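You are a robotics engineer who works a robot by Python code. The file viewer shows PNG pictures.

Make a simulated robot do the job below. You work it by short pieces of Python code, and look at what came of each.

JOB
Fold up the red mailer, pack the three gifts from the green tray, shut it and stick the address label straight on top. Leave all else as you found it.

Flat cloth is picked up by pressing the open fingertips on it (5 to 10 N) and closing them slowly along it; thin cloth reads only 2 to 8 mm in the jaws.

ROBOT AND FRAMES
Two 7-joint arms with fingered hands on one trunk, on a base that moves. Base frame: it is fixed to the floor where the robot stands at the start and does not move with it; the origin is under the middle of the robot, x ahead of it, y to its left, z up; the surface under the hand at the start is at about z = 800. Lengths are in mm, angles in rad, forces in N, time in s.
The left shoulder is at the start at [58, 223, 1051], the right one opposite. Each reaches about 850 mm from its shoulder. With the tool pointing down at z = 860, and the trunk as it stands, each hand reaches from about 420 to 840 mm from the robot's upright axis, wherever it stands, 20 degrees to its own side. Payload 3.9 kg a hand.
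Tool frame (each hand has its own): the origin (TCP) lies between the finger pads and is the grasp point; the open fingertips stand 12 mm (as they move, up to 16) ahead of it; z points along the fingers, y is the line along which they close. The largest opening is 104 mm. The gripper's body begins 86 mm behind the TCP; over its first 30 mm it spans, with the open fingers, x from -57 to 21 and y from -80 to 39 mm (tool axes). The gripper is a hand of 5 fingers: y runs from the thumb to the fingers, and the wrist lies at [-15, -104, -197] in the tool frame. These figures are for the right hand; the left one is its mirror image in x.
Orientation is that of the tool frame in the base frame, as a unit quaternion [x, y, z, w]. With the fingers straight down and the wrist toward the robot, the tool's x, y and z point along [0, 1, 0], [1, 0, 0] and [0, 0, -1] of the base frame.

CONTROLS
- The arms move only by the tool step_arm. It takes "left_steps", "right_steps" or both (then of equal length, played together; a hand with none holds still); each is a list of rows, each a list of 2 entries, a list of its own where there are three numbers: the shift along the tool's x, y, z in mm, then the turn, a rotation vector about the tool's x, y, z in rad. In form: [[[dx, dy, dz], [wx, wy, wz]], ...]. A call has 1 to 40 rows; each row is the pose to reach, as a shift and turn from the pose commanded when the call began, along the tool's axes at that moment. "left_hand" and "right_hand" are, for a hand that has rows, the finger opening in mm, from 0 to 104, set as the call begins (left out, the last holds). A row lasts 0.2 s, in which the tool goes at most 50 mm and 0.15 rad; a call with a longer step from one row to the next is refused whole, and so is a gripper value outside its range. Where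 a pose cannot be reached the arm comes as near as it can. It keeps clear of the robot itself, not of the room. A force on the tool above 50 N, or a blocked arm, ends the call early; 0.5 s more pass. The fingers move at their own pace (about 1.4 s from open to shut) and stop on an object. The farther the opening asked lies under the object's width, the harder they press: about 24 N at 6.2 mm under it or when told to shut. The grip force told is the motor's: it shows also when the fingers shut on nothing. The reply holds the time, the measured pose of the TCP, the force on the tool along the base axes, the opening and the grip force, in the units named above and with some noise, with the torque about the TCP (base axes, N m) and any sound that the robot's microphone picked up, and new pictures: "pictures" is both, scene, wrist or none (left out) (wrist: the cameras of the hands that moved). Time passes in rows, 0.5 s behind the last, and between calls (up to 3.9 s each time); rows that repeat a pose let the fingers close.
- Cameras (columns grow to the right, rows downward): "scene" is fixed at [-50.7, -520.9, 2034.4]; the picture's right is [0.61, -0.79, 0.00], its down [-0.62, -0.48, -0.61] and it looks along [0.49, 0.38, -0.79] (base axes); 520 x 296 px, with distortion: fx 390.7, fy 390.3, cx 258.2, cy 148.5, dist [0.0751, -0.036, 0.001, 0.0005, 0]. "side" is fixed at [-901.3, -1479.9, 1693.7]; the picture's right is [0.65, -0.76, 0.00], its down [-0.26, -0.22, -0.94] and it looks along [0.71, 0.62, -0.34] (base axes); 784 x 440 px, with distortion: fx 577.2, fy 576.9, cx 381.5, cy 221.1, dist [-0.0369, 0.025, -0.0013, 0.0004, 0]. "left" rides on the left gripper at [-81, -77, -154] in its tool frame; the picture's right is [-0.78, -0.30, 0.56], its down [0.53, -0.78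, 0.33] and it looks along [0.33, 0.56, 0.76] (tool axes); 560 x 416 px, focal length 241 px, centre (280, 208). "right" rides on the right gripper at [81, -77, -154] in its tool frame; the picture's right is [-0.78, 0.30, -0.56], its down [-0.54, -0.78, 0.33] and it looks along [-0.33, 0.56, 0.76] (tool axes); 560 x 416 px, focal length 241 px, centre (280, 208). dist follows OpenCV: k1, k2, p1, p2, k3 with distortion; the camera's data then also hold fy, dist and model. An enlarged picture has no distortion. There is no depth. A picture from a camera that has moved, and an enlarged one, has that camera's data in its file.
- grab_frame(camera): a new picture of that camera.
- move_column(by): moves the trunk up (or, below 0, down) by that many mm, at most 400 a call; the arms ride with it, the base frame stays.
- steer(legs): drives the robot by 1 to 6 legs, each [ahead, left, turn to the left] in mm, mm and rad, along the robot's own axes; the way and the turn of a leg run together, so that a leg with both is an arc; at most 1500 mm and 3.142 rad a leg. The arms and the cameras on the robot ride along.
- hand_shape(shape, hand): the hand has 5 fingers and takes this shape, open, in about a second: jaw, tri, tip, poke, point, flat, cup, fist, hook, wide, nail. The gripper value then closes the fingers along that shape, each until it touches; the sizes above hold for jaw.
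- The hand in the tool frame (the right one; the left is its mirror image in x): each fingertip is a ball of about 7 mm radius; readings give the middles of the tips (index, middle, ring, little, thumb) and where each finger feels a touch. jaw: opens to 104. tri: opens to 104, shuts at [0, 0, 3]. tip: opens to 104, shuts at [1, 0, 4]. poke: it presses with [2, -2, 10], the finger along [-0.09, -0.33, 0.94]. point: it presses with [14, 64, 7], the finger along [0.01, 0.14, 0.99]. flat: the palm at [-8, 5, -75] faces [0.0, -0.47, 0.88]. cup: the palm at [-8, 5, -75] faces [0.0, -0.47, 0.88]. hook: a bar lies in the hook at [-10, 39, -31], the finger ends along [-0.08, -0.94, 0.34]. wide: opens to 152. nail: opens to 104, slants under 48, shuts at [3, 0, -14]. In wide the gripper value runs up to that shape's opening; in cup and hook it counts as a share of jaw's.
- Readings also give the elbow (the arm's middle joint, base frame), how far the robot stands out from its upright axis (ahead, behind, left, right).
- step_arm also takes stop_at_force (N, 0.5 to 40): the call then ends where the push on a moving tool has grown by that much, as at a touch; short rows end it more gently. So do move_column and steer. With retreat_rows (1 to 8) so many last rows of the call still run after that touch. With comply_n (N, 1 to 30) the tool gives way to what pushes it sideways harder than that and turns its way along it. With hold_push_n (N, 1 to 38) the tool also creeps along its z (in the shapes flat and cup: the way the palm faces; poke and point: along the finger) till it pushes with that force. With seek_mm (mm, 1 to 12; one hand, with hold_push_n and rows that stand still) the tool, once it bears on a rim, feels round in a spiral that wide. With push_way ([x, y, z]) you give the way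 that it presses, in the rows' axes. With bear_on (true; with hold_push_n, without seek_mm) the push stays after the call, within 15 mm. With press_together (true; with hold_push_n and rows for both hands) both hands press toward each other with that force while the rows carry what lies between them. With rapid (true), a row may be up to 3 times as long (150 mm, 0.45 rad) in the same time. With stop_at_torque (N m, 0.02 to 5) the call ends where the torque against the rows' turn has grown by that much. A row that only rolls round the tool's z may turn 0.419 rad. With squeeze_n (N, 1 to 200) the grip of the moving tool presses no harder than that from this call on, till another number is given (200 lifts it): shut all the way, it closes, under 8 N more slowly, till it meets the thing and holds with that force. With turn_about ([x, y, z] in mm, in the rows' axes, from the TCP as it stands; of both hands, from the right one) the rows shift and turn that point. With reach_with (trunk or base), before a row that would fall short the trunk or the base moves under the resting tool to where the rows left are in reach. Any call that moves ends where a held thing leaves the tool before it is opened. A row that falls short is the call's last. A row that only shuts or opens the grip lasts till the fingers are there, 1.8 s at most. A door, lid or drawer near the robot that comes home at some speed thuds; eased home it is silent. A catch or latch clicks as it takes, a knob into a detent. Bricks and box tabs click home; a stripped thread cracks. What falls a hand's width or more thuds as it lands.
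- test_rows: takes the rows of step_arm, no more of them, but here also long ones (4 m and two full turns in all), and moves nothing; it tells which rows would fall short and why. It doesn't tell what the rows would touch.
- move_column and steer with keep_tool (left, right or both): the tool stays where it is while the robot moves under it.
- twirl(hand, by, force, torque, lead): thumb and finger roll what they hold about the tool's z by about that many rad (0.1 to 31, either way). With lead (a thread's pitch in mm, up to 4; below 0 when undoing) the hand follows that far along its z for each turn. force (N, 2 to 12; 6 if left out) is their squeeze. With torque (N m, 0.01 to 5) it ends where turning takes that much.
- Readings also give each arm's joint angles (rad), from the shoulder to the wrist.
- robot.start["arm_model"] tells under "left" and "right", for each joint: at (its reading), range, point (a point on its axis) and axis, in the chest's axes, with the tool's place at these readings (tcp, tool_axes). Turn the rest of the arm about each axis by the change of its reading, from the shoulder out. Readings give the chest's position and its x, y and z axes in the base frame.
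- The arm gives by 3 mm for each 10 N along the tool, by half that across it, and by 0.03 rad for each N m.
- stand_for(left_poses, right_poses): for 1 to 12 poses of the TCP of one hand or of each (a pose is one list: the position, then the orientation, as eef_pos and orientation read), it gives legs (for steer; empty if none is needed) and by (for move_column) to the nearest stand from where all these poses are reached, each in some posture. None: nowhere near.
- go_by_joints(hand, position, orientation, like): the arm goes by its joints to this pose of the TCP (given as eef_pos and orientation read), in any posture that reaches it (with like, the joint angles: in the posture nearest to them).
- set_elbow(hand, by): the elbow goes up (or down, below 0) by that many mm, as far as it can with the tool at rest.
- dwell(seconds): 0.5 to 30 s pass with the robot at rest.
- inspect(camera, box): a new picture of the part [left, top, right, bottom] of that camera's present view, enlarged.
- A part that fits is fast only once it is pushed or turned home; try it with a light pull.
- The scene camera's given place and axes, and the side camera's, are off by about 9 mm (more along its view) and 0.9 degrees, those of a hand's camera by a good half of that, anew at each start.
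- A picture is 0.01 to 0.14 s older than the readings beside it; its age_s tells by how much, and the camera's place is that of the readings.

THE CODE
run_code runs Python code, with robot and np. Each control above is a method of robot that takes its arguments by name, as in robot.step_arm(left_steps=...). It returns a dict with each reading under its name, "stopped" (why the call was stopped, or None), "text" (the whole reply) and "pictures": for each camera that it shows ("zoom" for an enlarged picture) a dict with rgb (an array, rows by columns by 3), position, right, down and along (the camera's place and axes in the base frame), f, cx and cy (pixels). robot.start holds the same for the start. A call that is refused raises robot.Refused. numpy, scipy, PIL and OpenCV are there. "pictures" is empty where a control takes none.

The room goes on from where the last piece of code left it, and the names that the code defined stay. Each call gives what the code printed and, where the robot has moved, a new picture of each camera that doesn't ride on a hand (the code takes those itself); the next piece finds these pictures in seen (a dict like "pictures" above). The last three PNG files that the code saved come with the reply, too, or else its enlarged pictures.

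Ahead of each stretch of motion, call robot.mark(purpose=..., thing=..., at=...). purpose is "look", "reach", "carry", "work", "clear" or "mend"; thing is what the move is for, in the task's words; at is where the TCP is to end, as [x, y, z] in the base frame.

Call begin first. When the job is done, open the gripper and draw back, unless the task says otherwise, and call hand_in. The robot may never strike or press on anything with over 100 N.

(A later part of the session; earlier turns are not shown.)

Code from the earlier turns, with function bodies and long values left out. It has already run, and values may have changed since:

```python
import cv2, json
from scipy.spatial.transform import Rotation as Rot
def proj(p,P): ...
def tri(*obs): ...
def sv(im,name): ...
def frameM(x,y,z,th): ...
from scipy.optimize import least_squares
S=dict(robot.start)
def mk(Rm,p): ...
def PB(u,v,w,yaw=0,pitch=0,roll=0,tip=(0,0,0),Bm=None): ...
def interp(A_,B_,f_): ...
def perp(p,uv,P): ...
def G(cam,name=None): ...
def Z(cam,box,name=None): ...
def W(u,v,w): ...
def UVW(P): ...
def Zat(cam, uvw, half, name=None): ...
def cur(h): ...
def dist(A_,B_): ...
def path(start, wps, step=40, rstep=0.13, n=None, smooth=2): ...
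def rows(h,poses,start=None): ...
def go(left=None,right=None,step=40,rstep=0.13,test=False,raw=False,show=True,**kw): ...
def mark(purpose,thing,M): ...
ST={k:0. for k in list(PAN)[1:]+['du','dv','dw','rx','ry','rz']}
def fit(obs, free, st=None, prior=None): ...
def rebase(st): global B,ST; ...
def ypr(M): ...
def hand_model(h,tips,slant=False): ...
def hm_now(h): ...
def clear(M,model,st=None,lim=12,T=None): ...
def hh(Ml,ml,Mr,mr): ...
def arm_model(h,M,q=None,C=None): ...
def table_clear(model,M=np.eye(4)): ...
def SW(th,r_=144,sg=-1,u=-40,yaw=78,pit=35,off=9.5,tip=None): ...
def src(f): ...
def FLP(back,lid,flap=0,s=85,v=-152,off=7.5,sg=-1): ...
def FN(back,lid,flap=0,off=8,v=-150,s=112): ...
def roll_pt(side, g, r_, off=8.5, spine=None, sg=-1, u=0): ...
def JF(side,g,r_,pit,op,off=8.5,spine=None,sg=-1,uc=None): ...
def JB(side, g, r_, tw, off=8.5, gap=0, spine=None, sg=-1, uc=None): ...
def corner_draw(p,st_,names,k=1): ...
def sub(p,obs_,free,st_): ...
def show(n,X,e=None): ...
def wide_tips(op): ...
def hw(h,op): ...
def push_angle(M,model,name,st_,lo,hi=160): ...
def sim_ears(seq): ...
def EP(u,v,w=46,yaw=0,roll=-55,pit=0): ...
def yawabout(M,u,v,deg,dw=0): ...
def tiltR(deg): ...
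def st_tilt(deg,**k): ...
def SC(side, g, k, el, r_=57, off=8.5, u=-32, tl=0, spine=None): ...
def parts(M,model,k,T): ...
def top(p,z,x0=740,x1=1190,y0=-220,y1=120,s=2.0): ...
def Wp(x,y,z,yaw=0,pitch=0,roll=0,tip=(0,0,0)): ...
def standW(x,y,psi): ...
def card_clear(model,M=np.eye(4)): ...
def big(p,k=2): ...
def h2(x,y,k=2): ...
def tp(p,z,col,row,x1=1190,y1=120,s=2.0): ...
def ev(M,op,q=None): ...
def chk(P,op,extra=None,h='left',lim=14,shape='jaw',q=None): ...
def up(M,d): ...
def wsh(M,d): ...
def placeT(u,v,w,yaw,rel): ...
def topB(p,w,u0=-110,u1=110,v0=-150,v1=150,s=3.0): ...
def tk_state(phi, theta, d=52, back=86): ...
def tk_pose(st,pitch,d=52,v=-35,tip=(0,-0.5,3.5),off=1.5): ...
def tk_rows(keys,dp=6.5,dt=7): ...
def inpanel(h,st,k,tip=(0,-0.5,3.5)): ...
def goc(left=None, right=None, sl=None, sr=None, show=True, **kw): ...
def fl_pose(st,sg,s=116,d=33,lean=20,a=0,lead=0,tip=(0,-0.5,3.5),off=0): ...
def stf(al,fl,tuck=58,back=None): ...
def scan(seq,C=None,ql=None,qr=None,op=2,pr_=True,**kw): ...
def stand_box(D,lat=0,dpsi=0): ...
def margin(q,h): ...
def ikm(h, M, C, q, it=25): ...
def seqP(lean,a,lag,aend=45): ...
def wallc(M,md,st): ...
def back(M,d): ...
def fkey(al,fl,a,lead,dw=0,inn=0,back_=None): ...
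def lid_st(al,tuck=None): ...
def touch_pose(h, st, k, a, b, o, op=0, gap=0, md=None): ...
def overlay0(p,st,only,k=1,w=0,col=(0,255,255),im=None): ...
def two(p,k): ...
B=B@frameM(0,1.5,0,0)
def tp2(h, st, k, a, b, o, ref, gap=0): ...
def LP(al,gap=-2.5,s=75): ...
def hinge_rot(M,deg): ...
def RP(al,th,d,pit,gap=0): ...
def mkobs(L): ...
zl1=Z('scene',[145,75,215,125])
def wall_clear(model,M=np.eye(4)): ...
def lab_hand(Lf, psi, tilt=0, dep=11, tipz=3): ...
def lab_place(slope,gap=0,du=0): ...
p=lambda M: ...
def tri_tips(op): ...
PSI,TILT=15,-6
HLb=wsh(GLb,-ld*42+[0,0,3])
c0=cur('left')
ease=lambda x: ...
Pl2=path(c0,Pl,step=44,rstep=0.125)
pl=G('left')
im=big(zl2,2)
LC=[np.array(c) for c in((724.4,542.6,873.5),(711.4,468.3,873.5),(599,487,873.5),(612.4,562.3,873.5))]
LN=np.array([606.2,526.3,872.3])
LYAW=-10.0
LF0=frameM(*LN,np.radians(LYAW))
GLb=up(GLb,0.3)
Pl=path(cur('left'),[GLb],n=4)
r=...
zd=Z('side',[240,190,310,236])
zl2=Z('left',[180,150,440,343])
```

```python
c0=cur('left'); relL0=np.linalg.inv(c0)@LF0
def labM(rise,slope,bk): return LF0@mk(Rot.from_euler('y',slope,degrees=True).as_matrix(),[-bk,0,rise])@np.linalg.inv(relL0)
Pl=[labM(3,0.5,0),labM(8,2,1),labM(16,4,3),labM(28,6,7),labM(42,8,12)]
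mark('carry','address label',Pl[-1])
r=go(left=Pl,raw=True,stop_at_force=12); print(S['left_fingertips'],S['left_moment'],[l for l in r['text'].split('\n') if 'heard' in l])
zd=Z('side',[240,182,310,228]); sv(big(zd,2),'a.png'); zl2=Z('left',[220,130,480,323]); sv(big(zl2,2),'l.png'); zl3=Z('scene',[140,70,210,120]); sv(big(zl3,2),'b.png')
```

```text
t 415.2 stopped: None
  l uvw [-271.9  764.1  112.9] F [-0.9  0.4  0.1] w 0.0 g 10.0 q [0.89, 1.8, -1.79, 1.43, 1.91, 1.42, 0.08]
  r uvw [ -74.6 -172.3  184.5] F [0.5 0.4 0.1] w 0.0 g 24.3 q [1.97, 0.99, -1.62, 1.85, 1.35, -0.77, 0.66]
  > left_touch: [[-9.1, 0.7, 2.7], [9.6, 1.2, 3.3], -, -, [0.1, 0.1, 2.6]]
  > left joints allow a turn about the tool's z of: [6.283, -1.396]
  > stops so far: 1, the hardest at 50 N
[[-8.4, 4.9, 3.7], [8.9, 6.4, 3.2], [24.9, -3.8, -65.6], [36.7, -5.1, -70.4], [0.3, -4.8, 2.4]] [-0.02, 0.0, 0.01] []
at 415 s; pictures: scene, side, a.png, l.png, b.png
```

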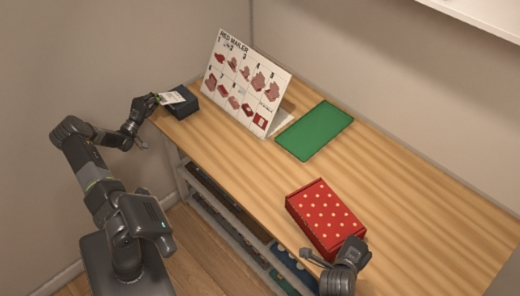

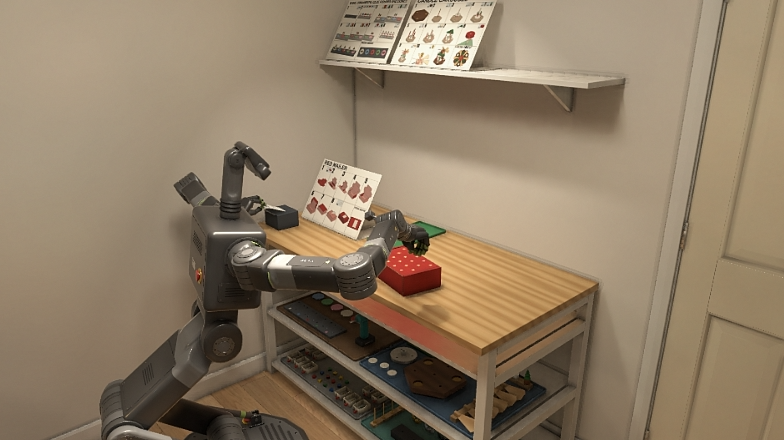

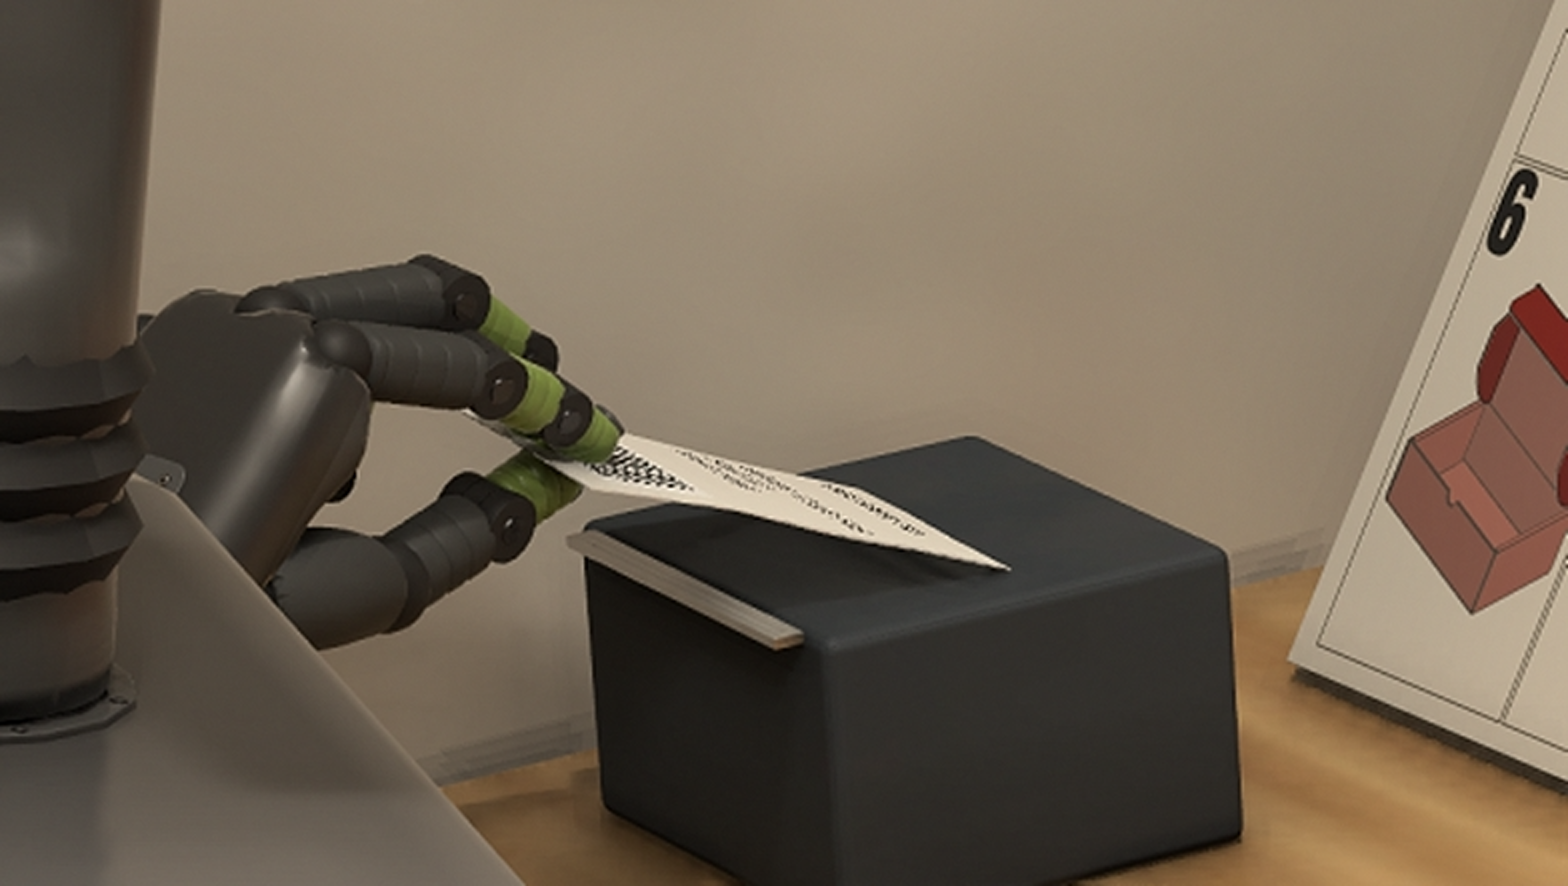

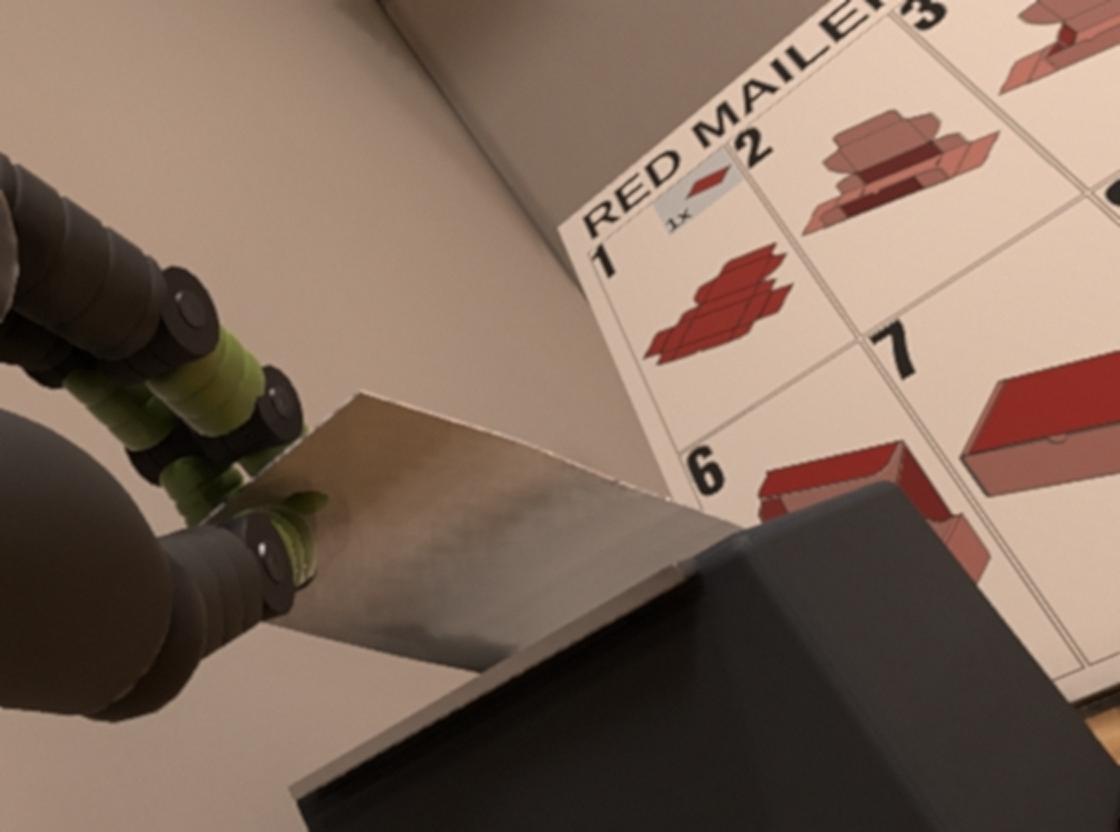

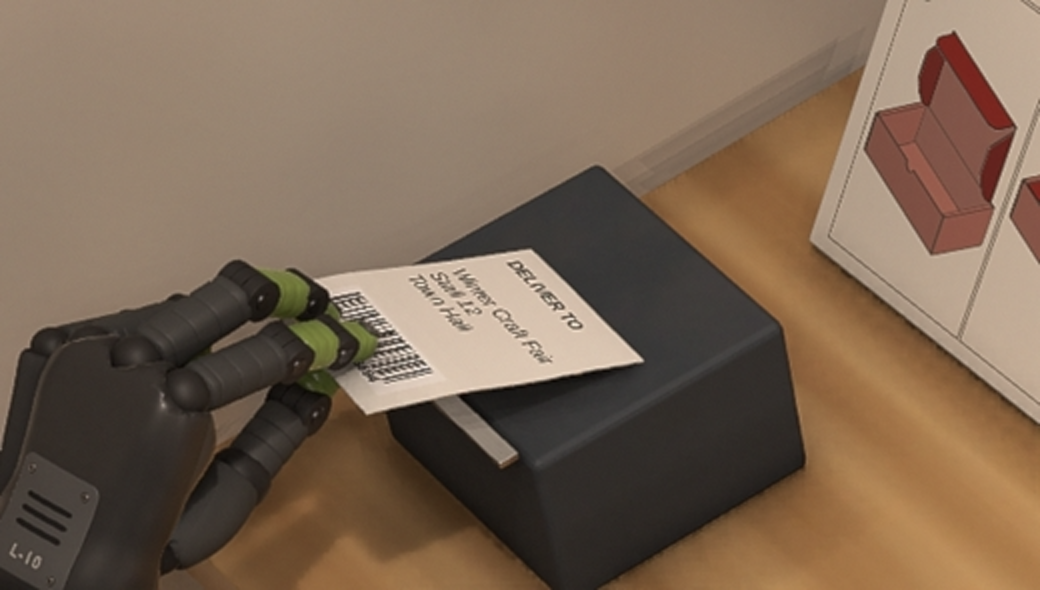

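```python
ST.update(lid=91.3+90-ST['back'],tuck=90)
c0=cur('left'); Lnow=c0@relL0
def lab_at(u,v,w,slope=8,yaw=0,roll=0): return B@mk(Rot.from_euler('ZYX',[yaw,slope,roll],degrees=True).as_matrix(),[u,v,w])@np.linalg.inv(relL0)
HB=lab_at(-53,0,158)
def mid(x,y,z,f):
    M=interp(c0,HB,f); M[:3,3]=[x,y,z]; return M
Pl=[up(c0,8),up(c0,24)]+path(up(c0,24),[mid(592,490,972,.03),mid(580,330,990,.2),mid(575,60,995,.55),mid(560,-180,985,.9),HB],step=42,rstep=0.1)
lb=np.array([[a,b,-0.3*max(a-11,0)] for a in(0,57,108) for b in(-38,38)],float); exL=lb@relL0[:3,:3].T+relL0[:3,3]
mT0=hm_now('left'); mTL=(np.vstack([mT0[0],exL]),np.r_[mT0[1],np.zeros(6)],mT0[2]+['label']*6)
q=np.array(S['left_joint angles']); amR=arm_model('right',cur('right'))[0]
for i,M in enumerate(Pl+[lab_at(-53,0,118)]):
    am,q,e=arm_model('left',M,q)
    if i%2==0 or i>=len(Pl)-1: print(M[:3,3].round(0),q.round(1),round(e),'table',table_clear(mTL,M),table_clear(am),'card',card_clear(mTL,M)[0],clear(M,mTL,ST,30).get('lid'),hh(M,mTL,cur('right'),hm_now('right'))[0],hh(M,mTL,np.eye(4),amR)[0])
print(robot.test_rows(left_steps=rows('left',Pl+[lab_at(-53,0,118)]))['text'])
```

```text
[601. 526. 922.] [ 0.9  1.8 -1.8  1.4  1.9  1.4  0.1] 0 table (77, 'label') (138, 'forearm') card 146 None 788 788
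[597. 510. 953.] [ 0.9  1.9 -1.7  1.6  1.9  1.3  0. ] 0 table (109, 'label') (152, 'forearm') card 163 None 763 767
[588. 441. 978.] [ 0.9  2.  -1.6  1.9  1.9  1.3 -0.2] 0 table (133, 'label') (164, 'forearm') card 174 None 692 704
[583. 365. 986.] [ 0.9  2.  -1.6  2.1  2.   1.3 -0.4] 0 table (142, 'label') (165, 'forearm') card 174 None 618 641
[579. 288. 991.] [ 1.   1.9 -1.5  2.2  2.1  1.4 -0.7] 0 table (146, 'label') (162, 'forearm') card 169 None 546 583
[578. 211. 992.] [ 1.   1.7 -1.4  2.4  2.2  1.4 -1. ] 0 table (141, 'wrist') (156, 'forearm') card 162 None 476 530
[576. 134. 994.] [ 1.   1.5 -1.4  2.4  2.2  1.5 -1.3] 0 table (136, 'wrist') (150, 'forearm') card 154 None 408 483
[575.  57. 995.] [ 1.1  1.2 -1.4  2.4  2.2  1.6 -1.5] 0 table (130, 'wrist') (144, 'forearm') card 155 None 341 423
[570. -20. 992.] [ 1.1  0.9 -1.4  2.3  2.2  1.7 -1.7] 0 table (123, 'wrist') (127, 'forearm') card 190 None 281 359
[565. -97. 988.] [ 1.2  0.7 -1.4  2.1  2.2  1.7 -1.8] 0 table (117, 'wrist') (89, 'elbow') card 247 None 227 297
[ 560. -174.  985.] [ 1.2  0.4 -1.4  2.   2.2  1.7 -1.8] 0 table (110, 'wrist') (70, 'elbow') card 313 None 169 242
[ 555. -248.  965.] [ 1.2  0.2 -1.4  1.7  2.2  1.7 -1.7] 0 table (92, 'wrist') (65, 'elbow') card 379 None 125 211
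[ 554. -270.  959.] [ 1.2  0.2 -1.5  1.6  2.2  1.7 -1.7] 0 table (86, 'wrist') (66, 'forearm') card 399 None 118 205
[ 554. -270.  919.] [ 1.1  0.1 -1.5  1.5  2.1  1.7 -1.6] 0 table (62, 'flange') (61, 'forearm') card 394 (0, 'label') 124 240
every row is in reach
left fingertips at the last pose, as now bent (base frame): [[559.0, -280.0, 920.0], [560.0, -262.0, 923.0], [491.0, -240.0, 926.0], [488.0, -228.0, 927.0], [556.0, -270.0, 911.0]]
at 415 s; pictures: scene, side
```

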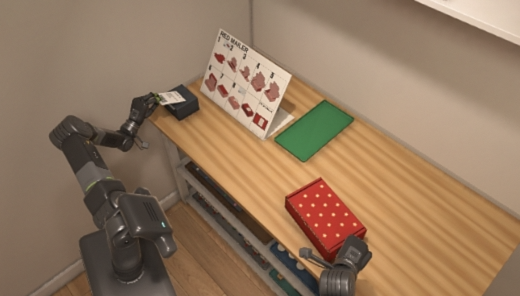

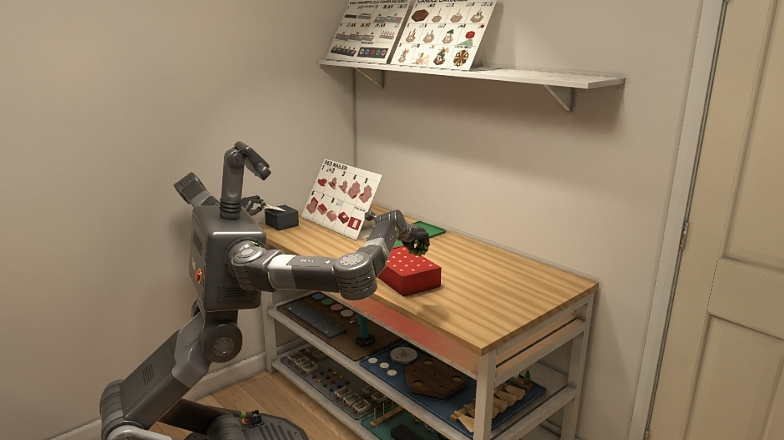

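```python
HB=lab_at(-53,0,162)
Pl=[up(c0,8),up(c0,24)]+path(up(c0,24),[mid(598,492,972,.03),mid(604,330,990,.2),mid(606,60,995,.55),mid(572,-180,988,.9),HB],step=42,rstep=0.1)
mark('carry','address label',HB)
r=go(left=Pl,raw=True); Lc=HB; print(S['left_fingertips'],UVW(HB[:3,3]).round(1))
zd=Z('side',[355,222,455,297]); sv(big(zd,2),'a.png'); zr=Z('right',[0,40,320,278]); sv(big(zr,2),'r.png'); zl3=Zat('scene',(-10,0,100),190); sv(big(zl3,2),'b.png')
```

```text
t 421.1 stopped: None
  l uvw [-44.  -0. 159.] F [-0.8 -0.3  0. ] w 0.0 g 9.9 q [1.2, 0.16, -1.46, 1.63, 2.16, 1.69, -1.72]
  r uvw [ -73.9 -174.3  183.3] F [ 0.8 -1.2 -0.1] w 0.0 g 24.1 q [1.97, 0.99, -1.62, 1.86, 1.34, -0.77, 0.66]
  > left_touch: [[-8.2, -0.3, 3.3], [8.6, 0.3, 2.6], -, -, [-0.2, 0.5, 3.2]]
  > left joints allow a turn about the tool's z of: [1.222, -1.396]
  > stops so far: 1, the hardest at 50 N
[[-8.4, 4.9, 3.7], [8.9, 4.9, 2.7], [24.9, -3.8, -65.6], [36.7, -5.1, -70.4], [0.3, -4.8, 2.4]] [-44.8  -0.2 162. ]
at 421 s; pictures: scene, side, a.png, r.png, b.png
```

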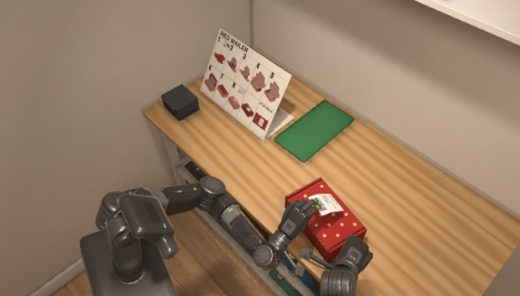

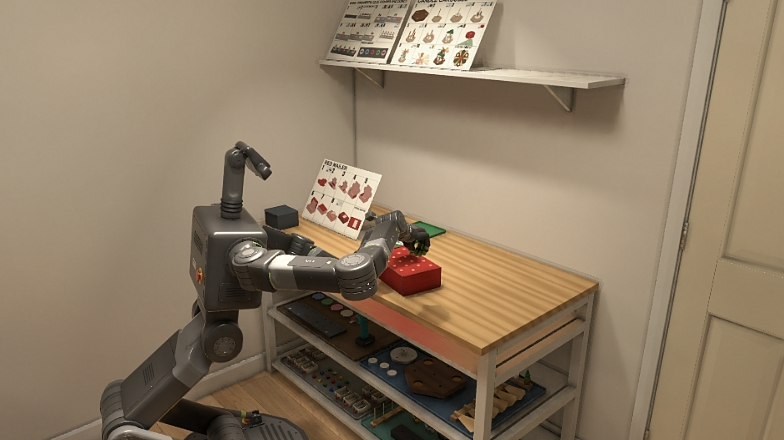

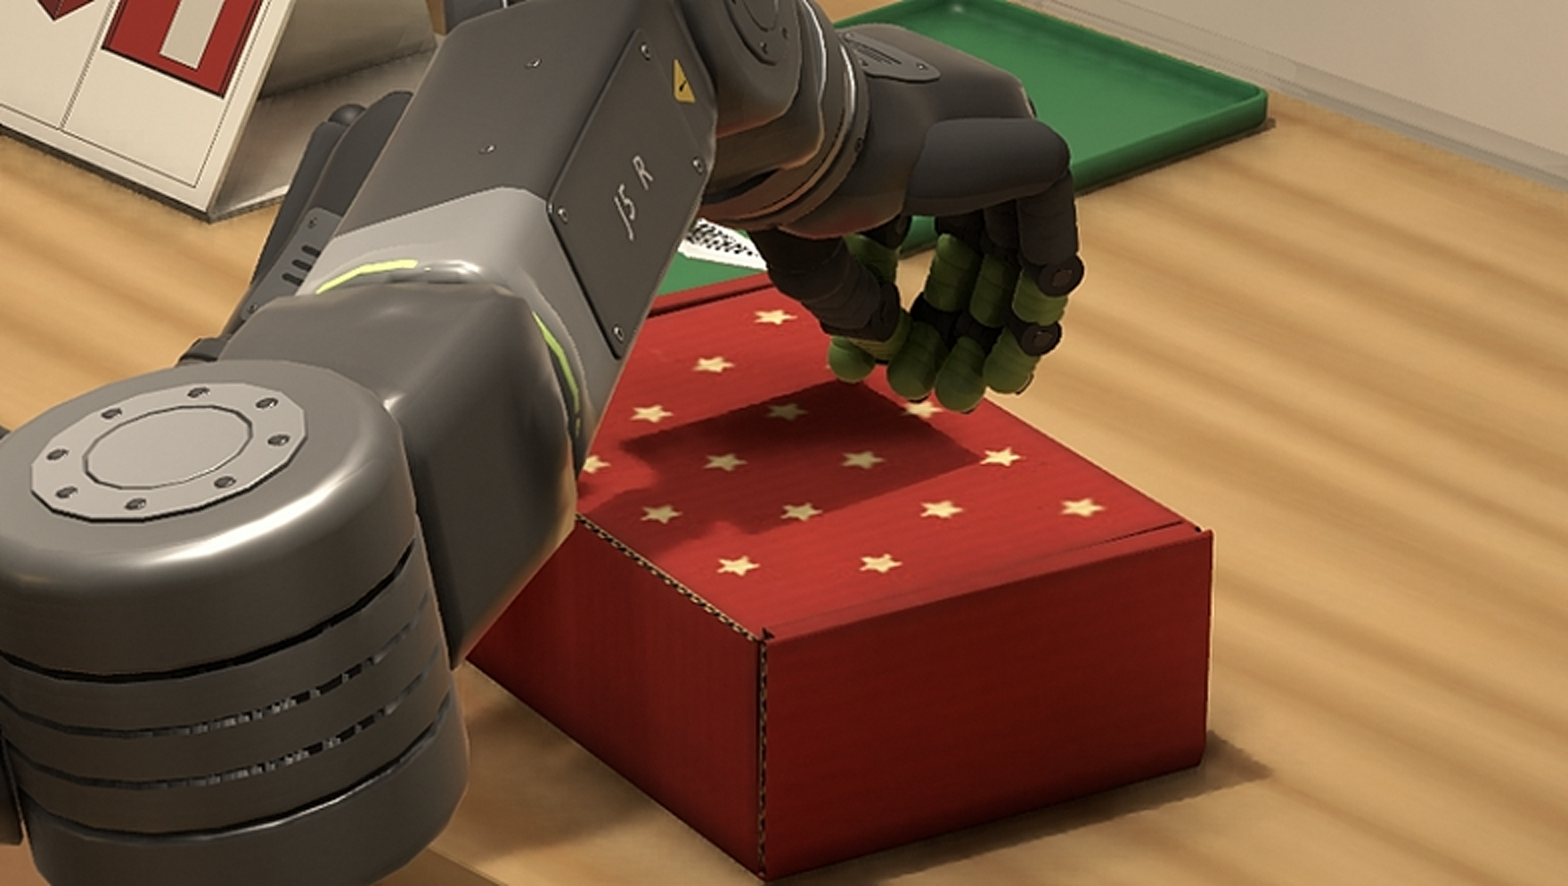

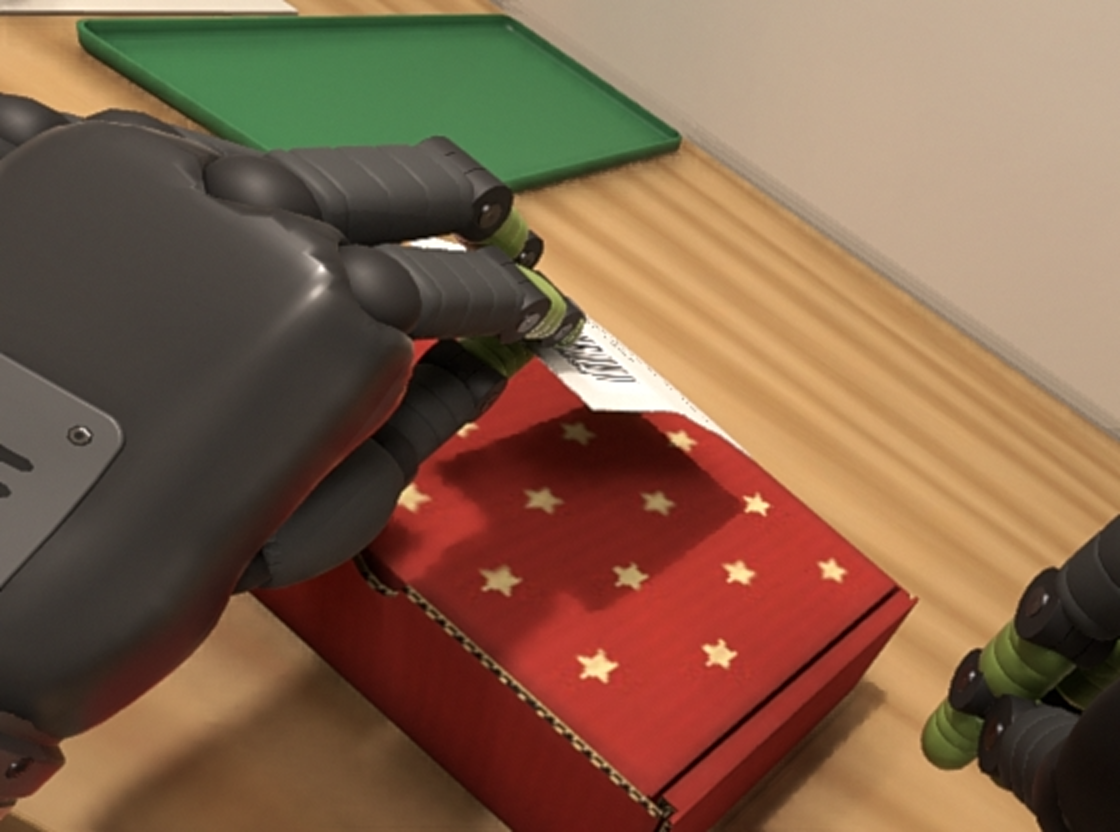

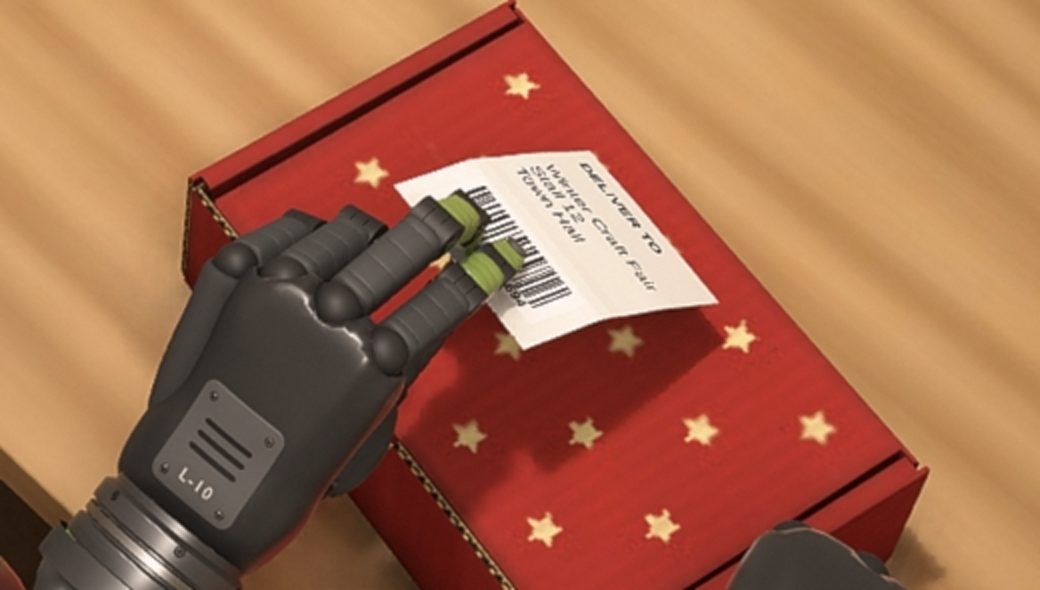

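```python
zl=Z('left',[230,150,470,328]); sv(big(zl,2),'l.png')
zs5=Z('scene',[296,183,383,233]); sv(big(zs5,3),'b.png')
zr2=Z('right',[130,105,230,179]); sv(big(zr2,2),'r.png')
```

```text
at 421 s; pictures: l.png, b.png, r.png
```

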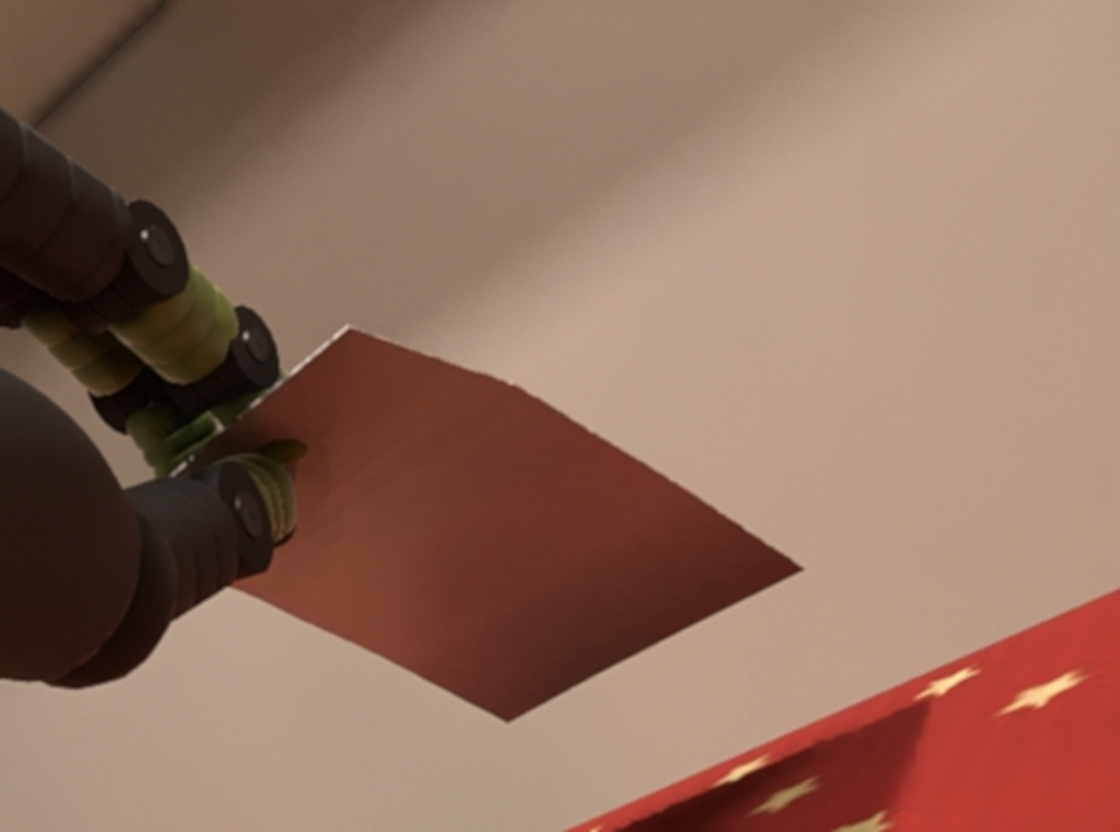

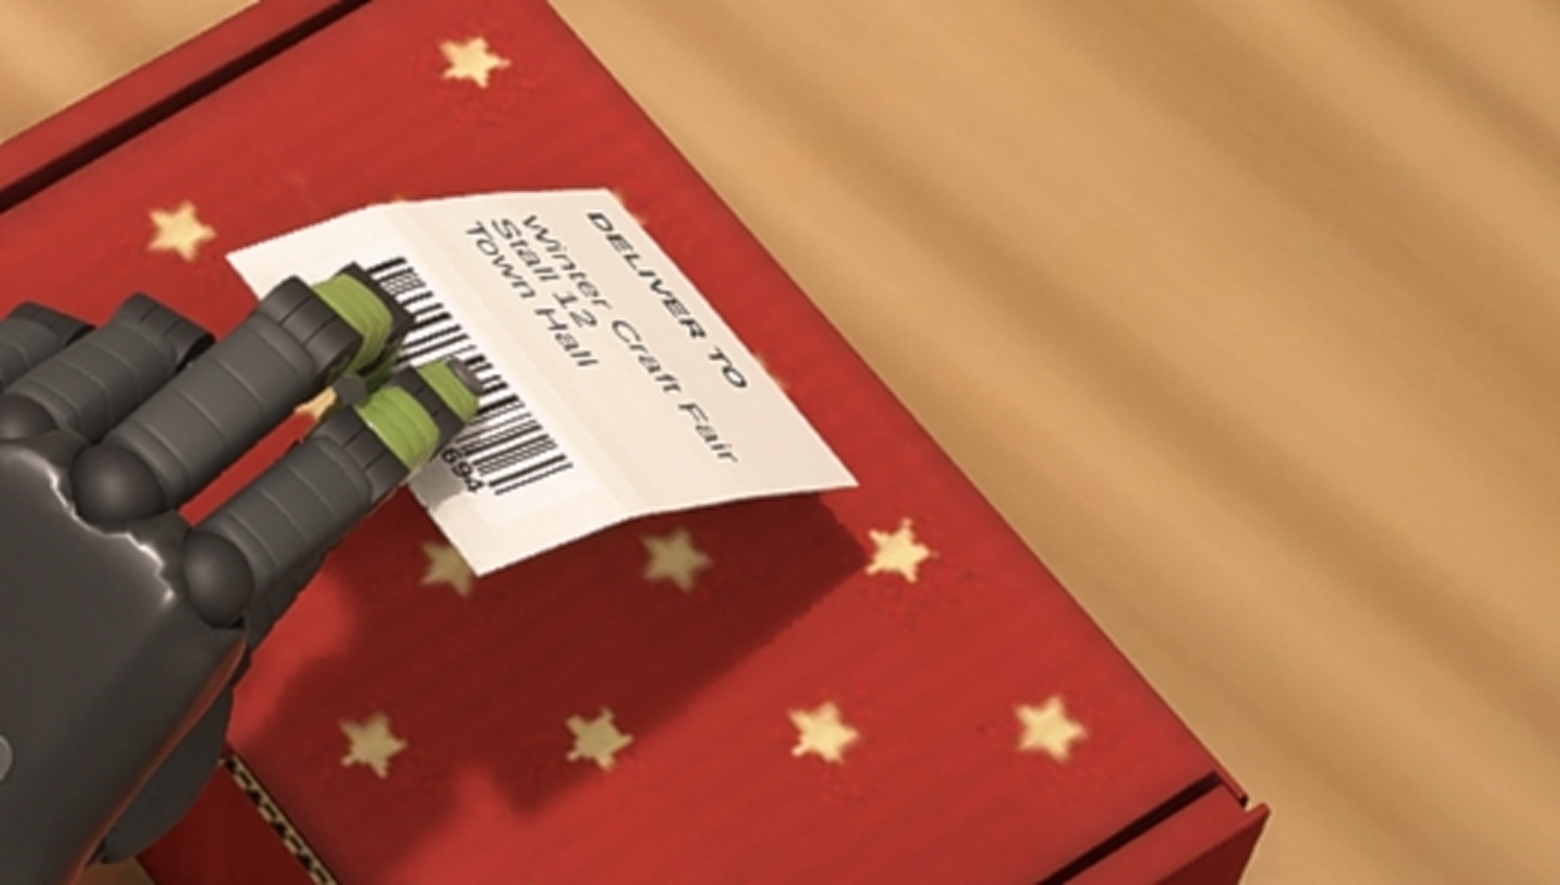

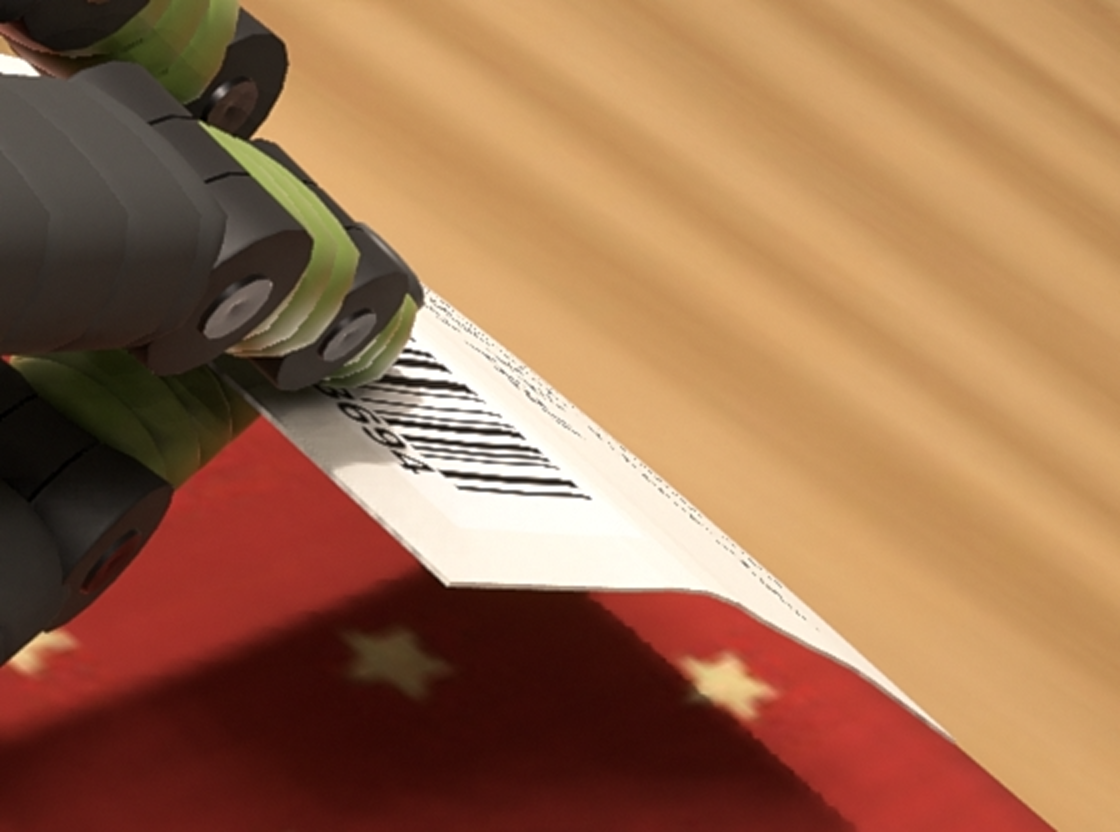

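```python
oS=[(zl3,h2(514,2),'sideL',(77.8,197.5,0)),(zl3,h2(189,178),'sideL',(-77.8,197.5,0)),(zl3,h2(929,469),'sideR',(77.8,-197.5,0)),(zs5,h2(1270,808,3),'sideR',(77.8,-197.5,0))]
oR=[(zr,h2(917,599),'sideR',(77.8,-197.5,0)),(zr,h2(668,817),'sideR',(-77.8,-197.5,0)),(zr,h2(403,588),'front',(-151.5,-10.5,0))]
oD=[(zd,h2(1212,532),'sideR',(77.8,-197.5,0)),(zd,h2(767,643),'sideR',(-77.8,-197.5,0)),(zd,h2(600,532),'front',(-151.5,-10.5,0),(-151.5,-100,0))]
for o in(oS,oR,oD,oS+oR+oD): stB=fit(o,['du','dv','rz'],ST)
def lab_pts(x,Lg=113.5,Wd=75.6):
    M=B@mk(Rot.from_euler('ZYX',x[3:6],degrees=True).as_matrix(),x[:3]); o={}
    for i in range(4):
        o['L%d'%i]=(M@[0,Wd/2,0,1])[:3]; o['R%d'%i]=(M@[0,-Wd/2,0,1])[:3]
        if i<3: M=M@mk(np.eye(3),[Lg/3,0,0])
        if i<2: M=M@mk(Rot.from_euler('y',x[6+i],degrees=True).as_matrix(),[0,0,0])
    return o
oL=[(zs5,h2(226,256,3),'L0'),(zs5,h2(479,577,3),'R0'),(zs5,h2(858,485,3),'R3'),(zs5,h2(607,189,3),'L3'),(zs5,h2(385,203,3),'L1'),(zs5,h2(635,515,3),'R1'),
    (zl,h2(349,325),'R0'),(zl,h2(804,569),'R3'),(zl,h2(508,721),'L3'),(zl,h2(513,384),'R1'),(zr2,h2(448,584),'R0'),(zr2,h2(718,594),'R1'),(zr2,h2(957,742),'R3')]
def fitlab(oL,x0):
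    f=lambda x:np.concatenate([perp(p,uv,lab_pts(x)[k]) for p,uv,k in oL]+[0.02*(x[6:]-x0[6:])])
    r_=least_squares(f,x0); print(r_.x.round(1),'res',f(r_.x).round(1)); print({k:UVW(v).round(1).tolist() for k,v in lab_pts(r_.x).items()}); return r_.x
xL=fitlab(oL,np.array([-53,0,160,0,12,0,20,5.]))
xL2=fitlab(oL[:6],xL); xL3=fitlab(oL[6:10]+oL[:6],xL)
```

```text
{'du': 1.2, 'dv': -1.5, 'rz': 0.7} res [-0.7 -1.5  0.1  0.1  0.5  0.5  0.2  0.7]
{'du': 1.1, 'dv': -1.5, 'rz': 0.2} res [ 0.2 -0.4  0.6  1.3 -0.5 -1.4]
{'du': 0.8, 'dv': -2.3, 'rz': 0.5} res [ 0.1 -0.1 -0.  -0.1  0.1]
{'du': 1.0, 'dv': -1.4, 'rz': 0.5} res [-0.6 -1.4  0.  -0.1  0.2  0.9 -0.1  1.   0.2 -0.9  1.3  1.3 -0.3 -1.1
 -0.2 -0.4 -0.2 -0.4 -0. ]
[-49.7   0.3 160.8  -0.3  18.1   0.3  18.4   0.6] res [ 0.7  0.5  0.3 -0.4 -0.2  0.1  0.3  0.3 -0.6  0.4 -0.2 -0.2  1.3 -0.1
  0.5 -0.6  0.7 -0.8  1.4 -0.7 -0.6 -0.3 -1.5 -1.1 -1.9 -0.6 -0.  -0.1]
{'L0': [-49.5, 38.1, 160.9], 'R0': [-49.9, -37.5, 160.6], 'L1': [-13.5, 37.9, 149.1], 'R1': [-14.0, -37.7, 148.8], 'L2': [16.9, 37.8, 126.6], 'R2': [16.4, -37.8, 126.3], 'L3': [47.1, 37.7, 103.8], 'R3': [46.6, -37.9, 103.4]}
[-53.   -2.5 167.6  -0.3  17.3   0.6  16.9   5.9] res [ 0.3  0.3  0.1 -0.  -0.1  0.3  0.3 -0.2 -0.6 -0.2 -0.  -0.2 -0.   0.1]
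{'L0': [-52.7, 35.3, 167.9], 'R0': [-53.3, -40.3, 167.2], 'L1': [-16.6, 35.1, 156.7], 'R1': [-17.2, -40.5, 156.0], 'L2': [14.7, 35.1, 135.4], 'R2': [14.1, -40.5, 134.7], 'L3': [43.6, 35.1, 111.0], 'R3': [43.0, -40.5, 110.3]}
[-4.990e+01  8.000e-01  1.608e+02 -4.000e-01  1.800e+01  4.000e-01
  1.900e+01  1.000e-01] res [ 0.8  0.3  0.1 -0.2  0.3 -0.5  0.9 -0.6  0.3  0.1 -0.2 -0.7 -0.7  0.1
 -0.1  0.1 -0.9 -0.  -0.6 -0.4  0.  -0. ]
{'L0': [-49.5, 38.6, 161.0], 'R0': [-50.2, -37.0, 160.6], 'L1': [-13.5, 38.4, 149.3], 'R1': [-14.2, -37.2, 148.9], 'L2': [16.7, 38.2, 126.6], 'R2': [16.0, -37.4, 126.1], 'L3': [46.9, 38.1, 103.7], 'R3': [46.2, -37.5, 103.3]}
at 421 s; pictures: none, as the robot has not moved
```

```python
Lw=B@mk(Rot.from_euler('ZYX',xL[3:6],degrees=True).as_matrix(),xL[:3]); relL=np.linalg.inv(cur('left'))@Lw
rebase(stB)
def lab_at(u,v,w,slope=20,yaw=0,roll=0): return B@mk(Rot.from_euler('ZYX',[yaw,slope,roll],degrees=True).as_matrix(),[u,v,w])@np.linalg.inv(relL)
Pl=[lab_at(-47,1,157,18.5,-.5),lab_at(-42,0.3,150,19.3,-.1),lab_at(-38.2,0,143,20),lab_at(-37.3,0,138,20),lab_at(-40.5,0,132.5,20),lab_at(-43.7,0,127.4,20),lab_at(-46.5,0,122,20),lab_at(-48.2,0,118,20),lab_at(-48.7,0,116.6,20)]
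tt=np.array(S['right_fingertips'],float); mRs=hand_model('right',tt)
OP=(20,3,3)
def press_pose(u,v,gap,o=OP):
    M=PB(0,0,0,*o); Pm=mRs[0]@M[:3,:3].T; i=(Pm[:,2]-mRs[1]).argmin(); c=M[:3,:3]@(tt[0]+tt[1])/2
    M[:3,3]=W(u,v,78.2-(78-u)*0.022+gap)-[c[0],c[1],Pm[i,2]-mRs[1][i]]; return M
HR_=press_pose(40,0,22); Pr=path(cur('right'),[PB(10,-75,150,21,8,5),HR_],n=len(Pl))
print(UVW(HR_[:3,3]),[round(dist(a,b)[0]) for a,b in zip([cur('right')]+Pr,Pr)],[hh(a,mT0,b,mRs)[0] for a,b in zip(Pl,Pr)],clear(Pl[-1],mT0,ST,20))
print([(np.round(HR_[:3,:3]@t,1)).tolist() for t in tt])
print(robot.test_rows(left_steps=rows('left',Pl),right_steps=rows('right',Pr))['text'][:60])
mark('carry','address label',Pl[-1])
r=go(left=Pl,right=Pr,raw=True); Lc=Pl[-1]; Rc=Pr[-1]; print(UVW(Lc[:3,3]).round(1))
zl=Z('left',[230,130,500,330]); sv(big(zl,2),'l.png'); zs5=Z('scene',[280,172,384,252]); sv(big(zs5,3),'b.png'); zr=G('right'); zr2=Z('right',[140,140,400,333]); sv(big(zr2,2),'r.png')
```

```text
B [ 596.5 -286.7  800.6] -19.4
[ 37.13465952   0.96689061 109.41718067] [16, 27, 27, 27, 27, 27, 27, 27, 16] [110, 96, 81, 69, 59, 51, 45, 41, 43] {'front': (15, 'thumb2'), 'lid': (17, 'thumb2'), 'tuck': (19, 'thumb2'), 'table': (3, 'wrist')}
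[[0.6, 6.9, -2.9], [4.2, -10.6, -3.4], [4.1, -27.4, -0.5], [4.6, -43.0, 10.1], [9.0, -0.9, 3.4]]
every row is in reach
left fingertips at the last pose, as n
t 423.9 stopped: None
  l uvw [-41.9   0.3 115.4] F [-1.1 -0.2  0.3] w 0.0 g 9.6 q [1.14, 0.13, -1.49, 1.55, 2.14, 1.7, -1.65]
  r uvw [ 37.    0.7 110.8] F [ 0.1 -0.4 -0.6] w 0.0 g 24.8 q [1.88, 0.21, -1.69, 1.06, 1.44, -0.92, 0.56]
  > left_touch: [[-9.3, -0.7, 3.8], [8.6, 1.1, 2.3], -, -, [-0.3, -0.2, 3.0]]
  > left joints allow a turn about the tool's z of: [1.222, -1.396]
  > right joints allow a turn about the tool's z of: [1.222, -0.873]
  > stops so far: 1, the hardest at 50 N
[-43.1  -0.3 114.7]
at 424 s; pictures: scene, side, l.png, b.png, r.png
```

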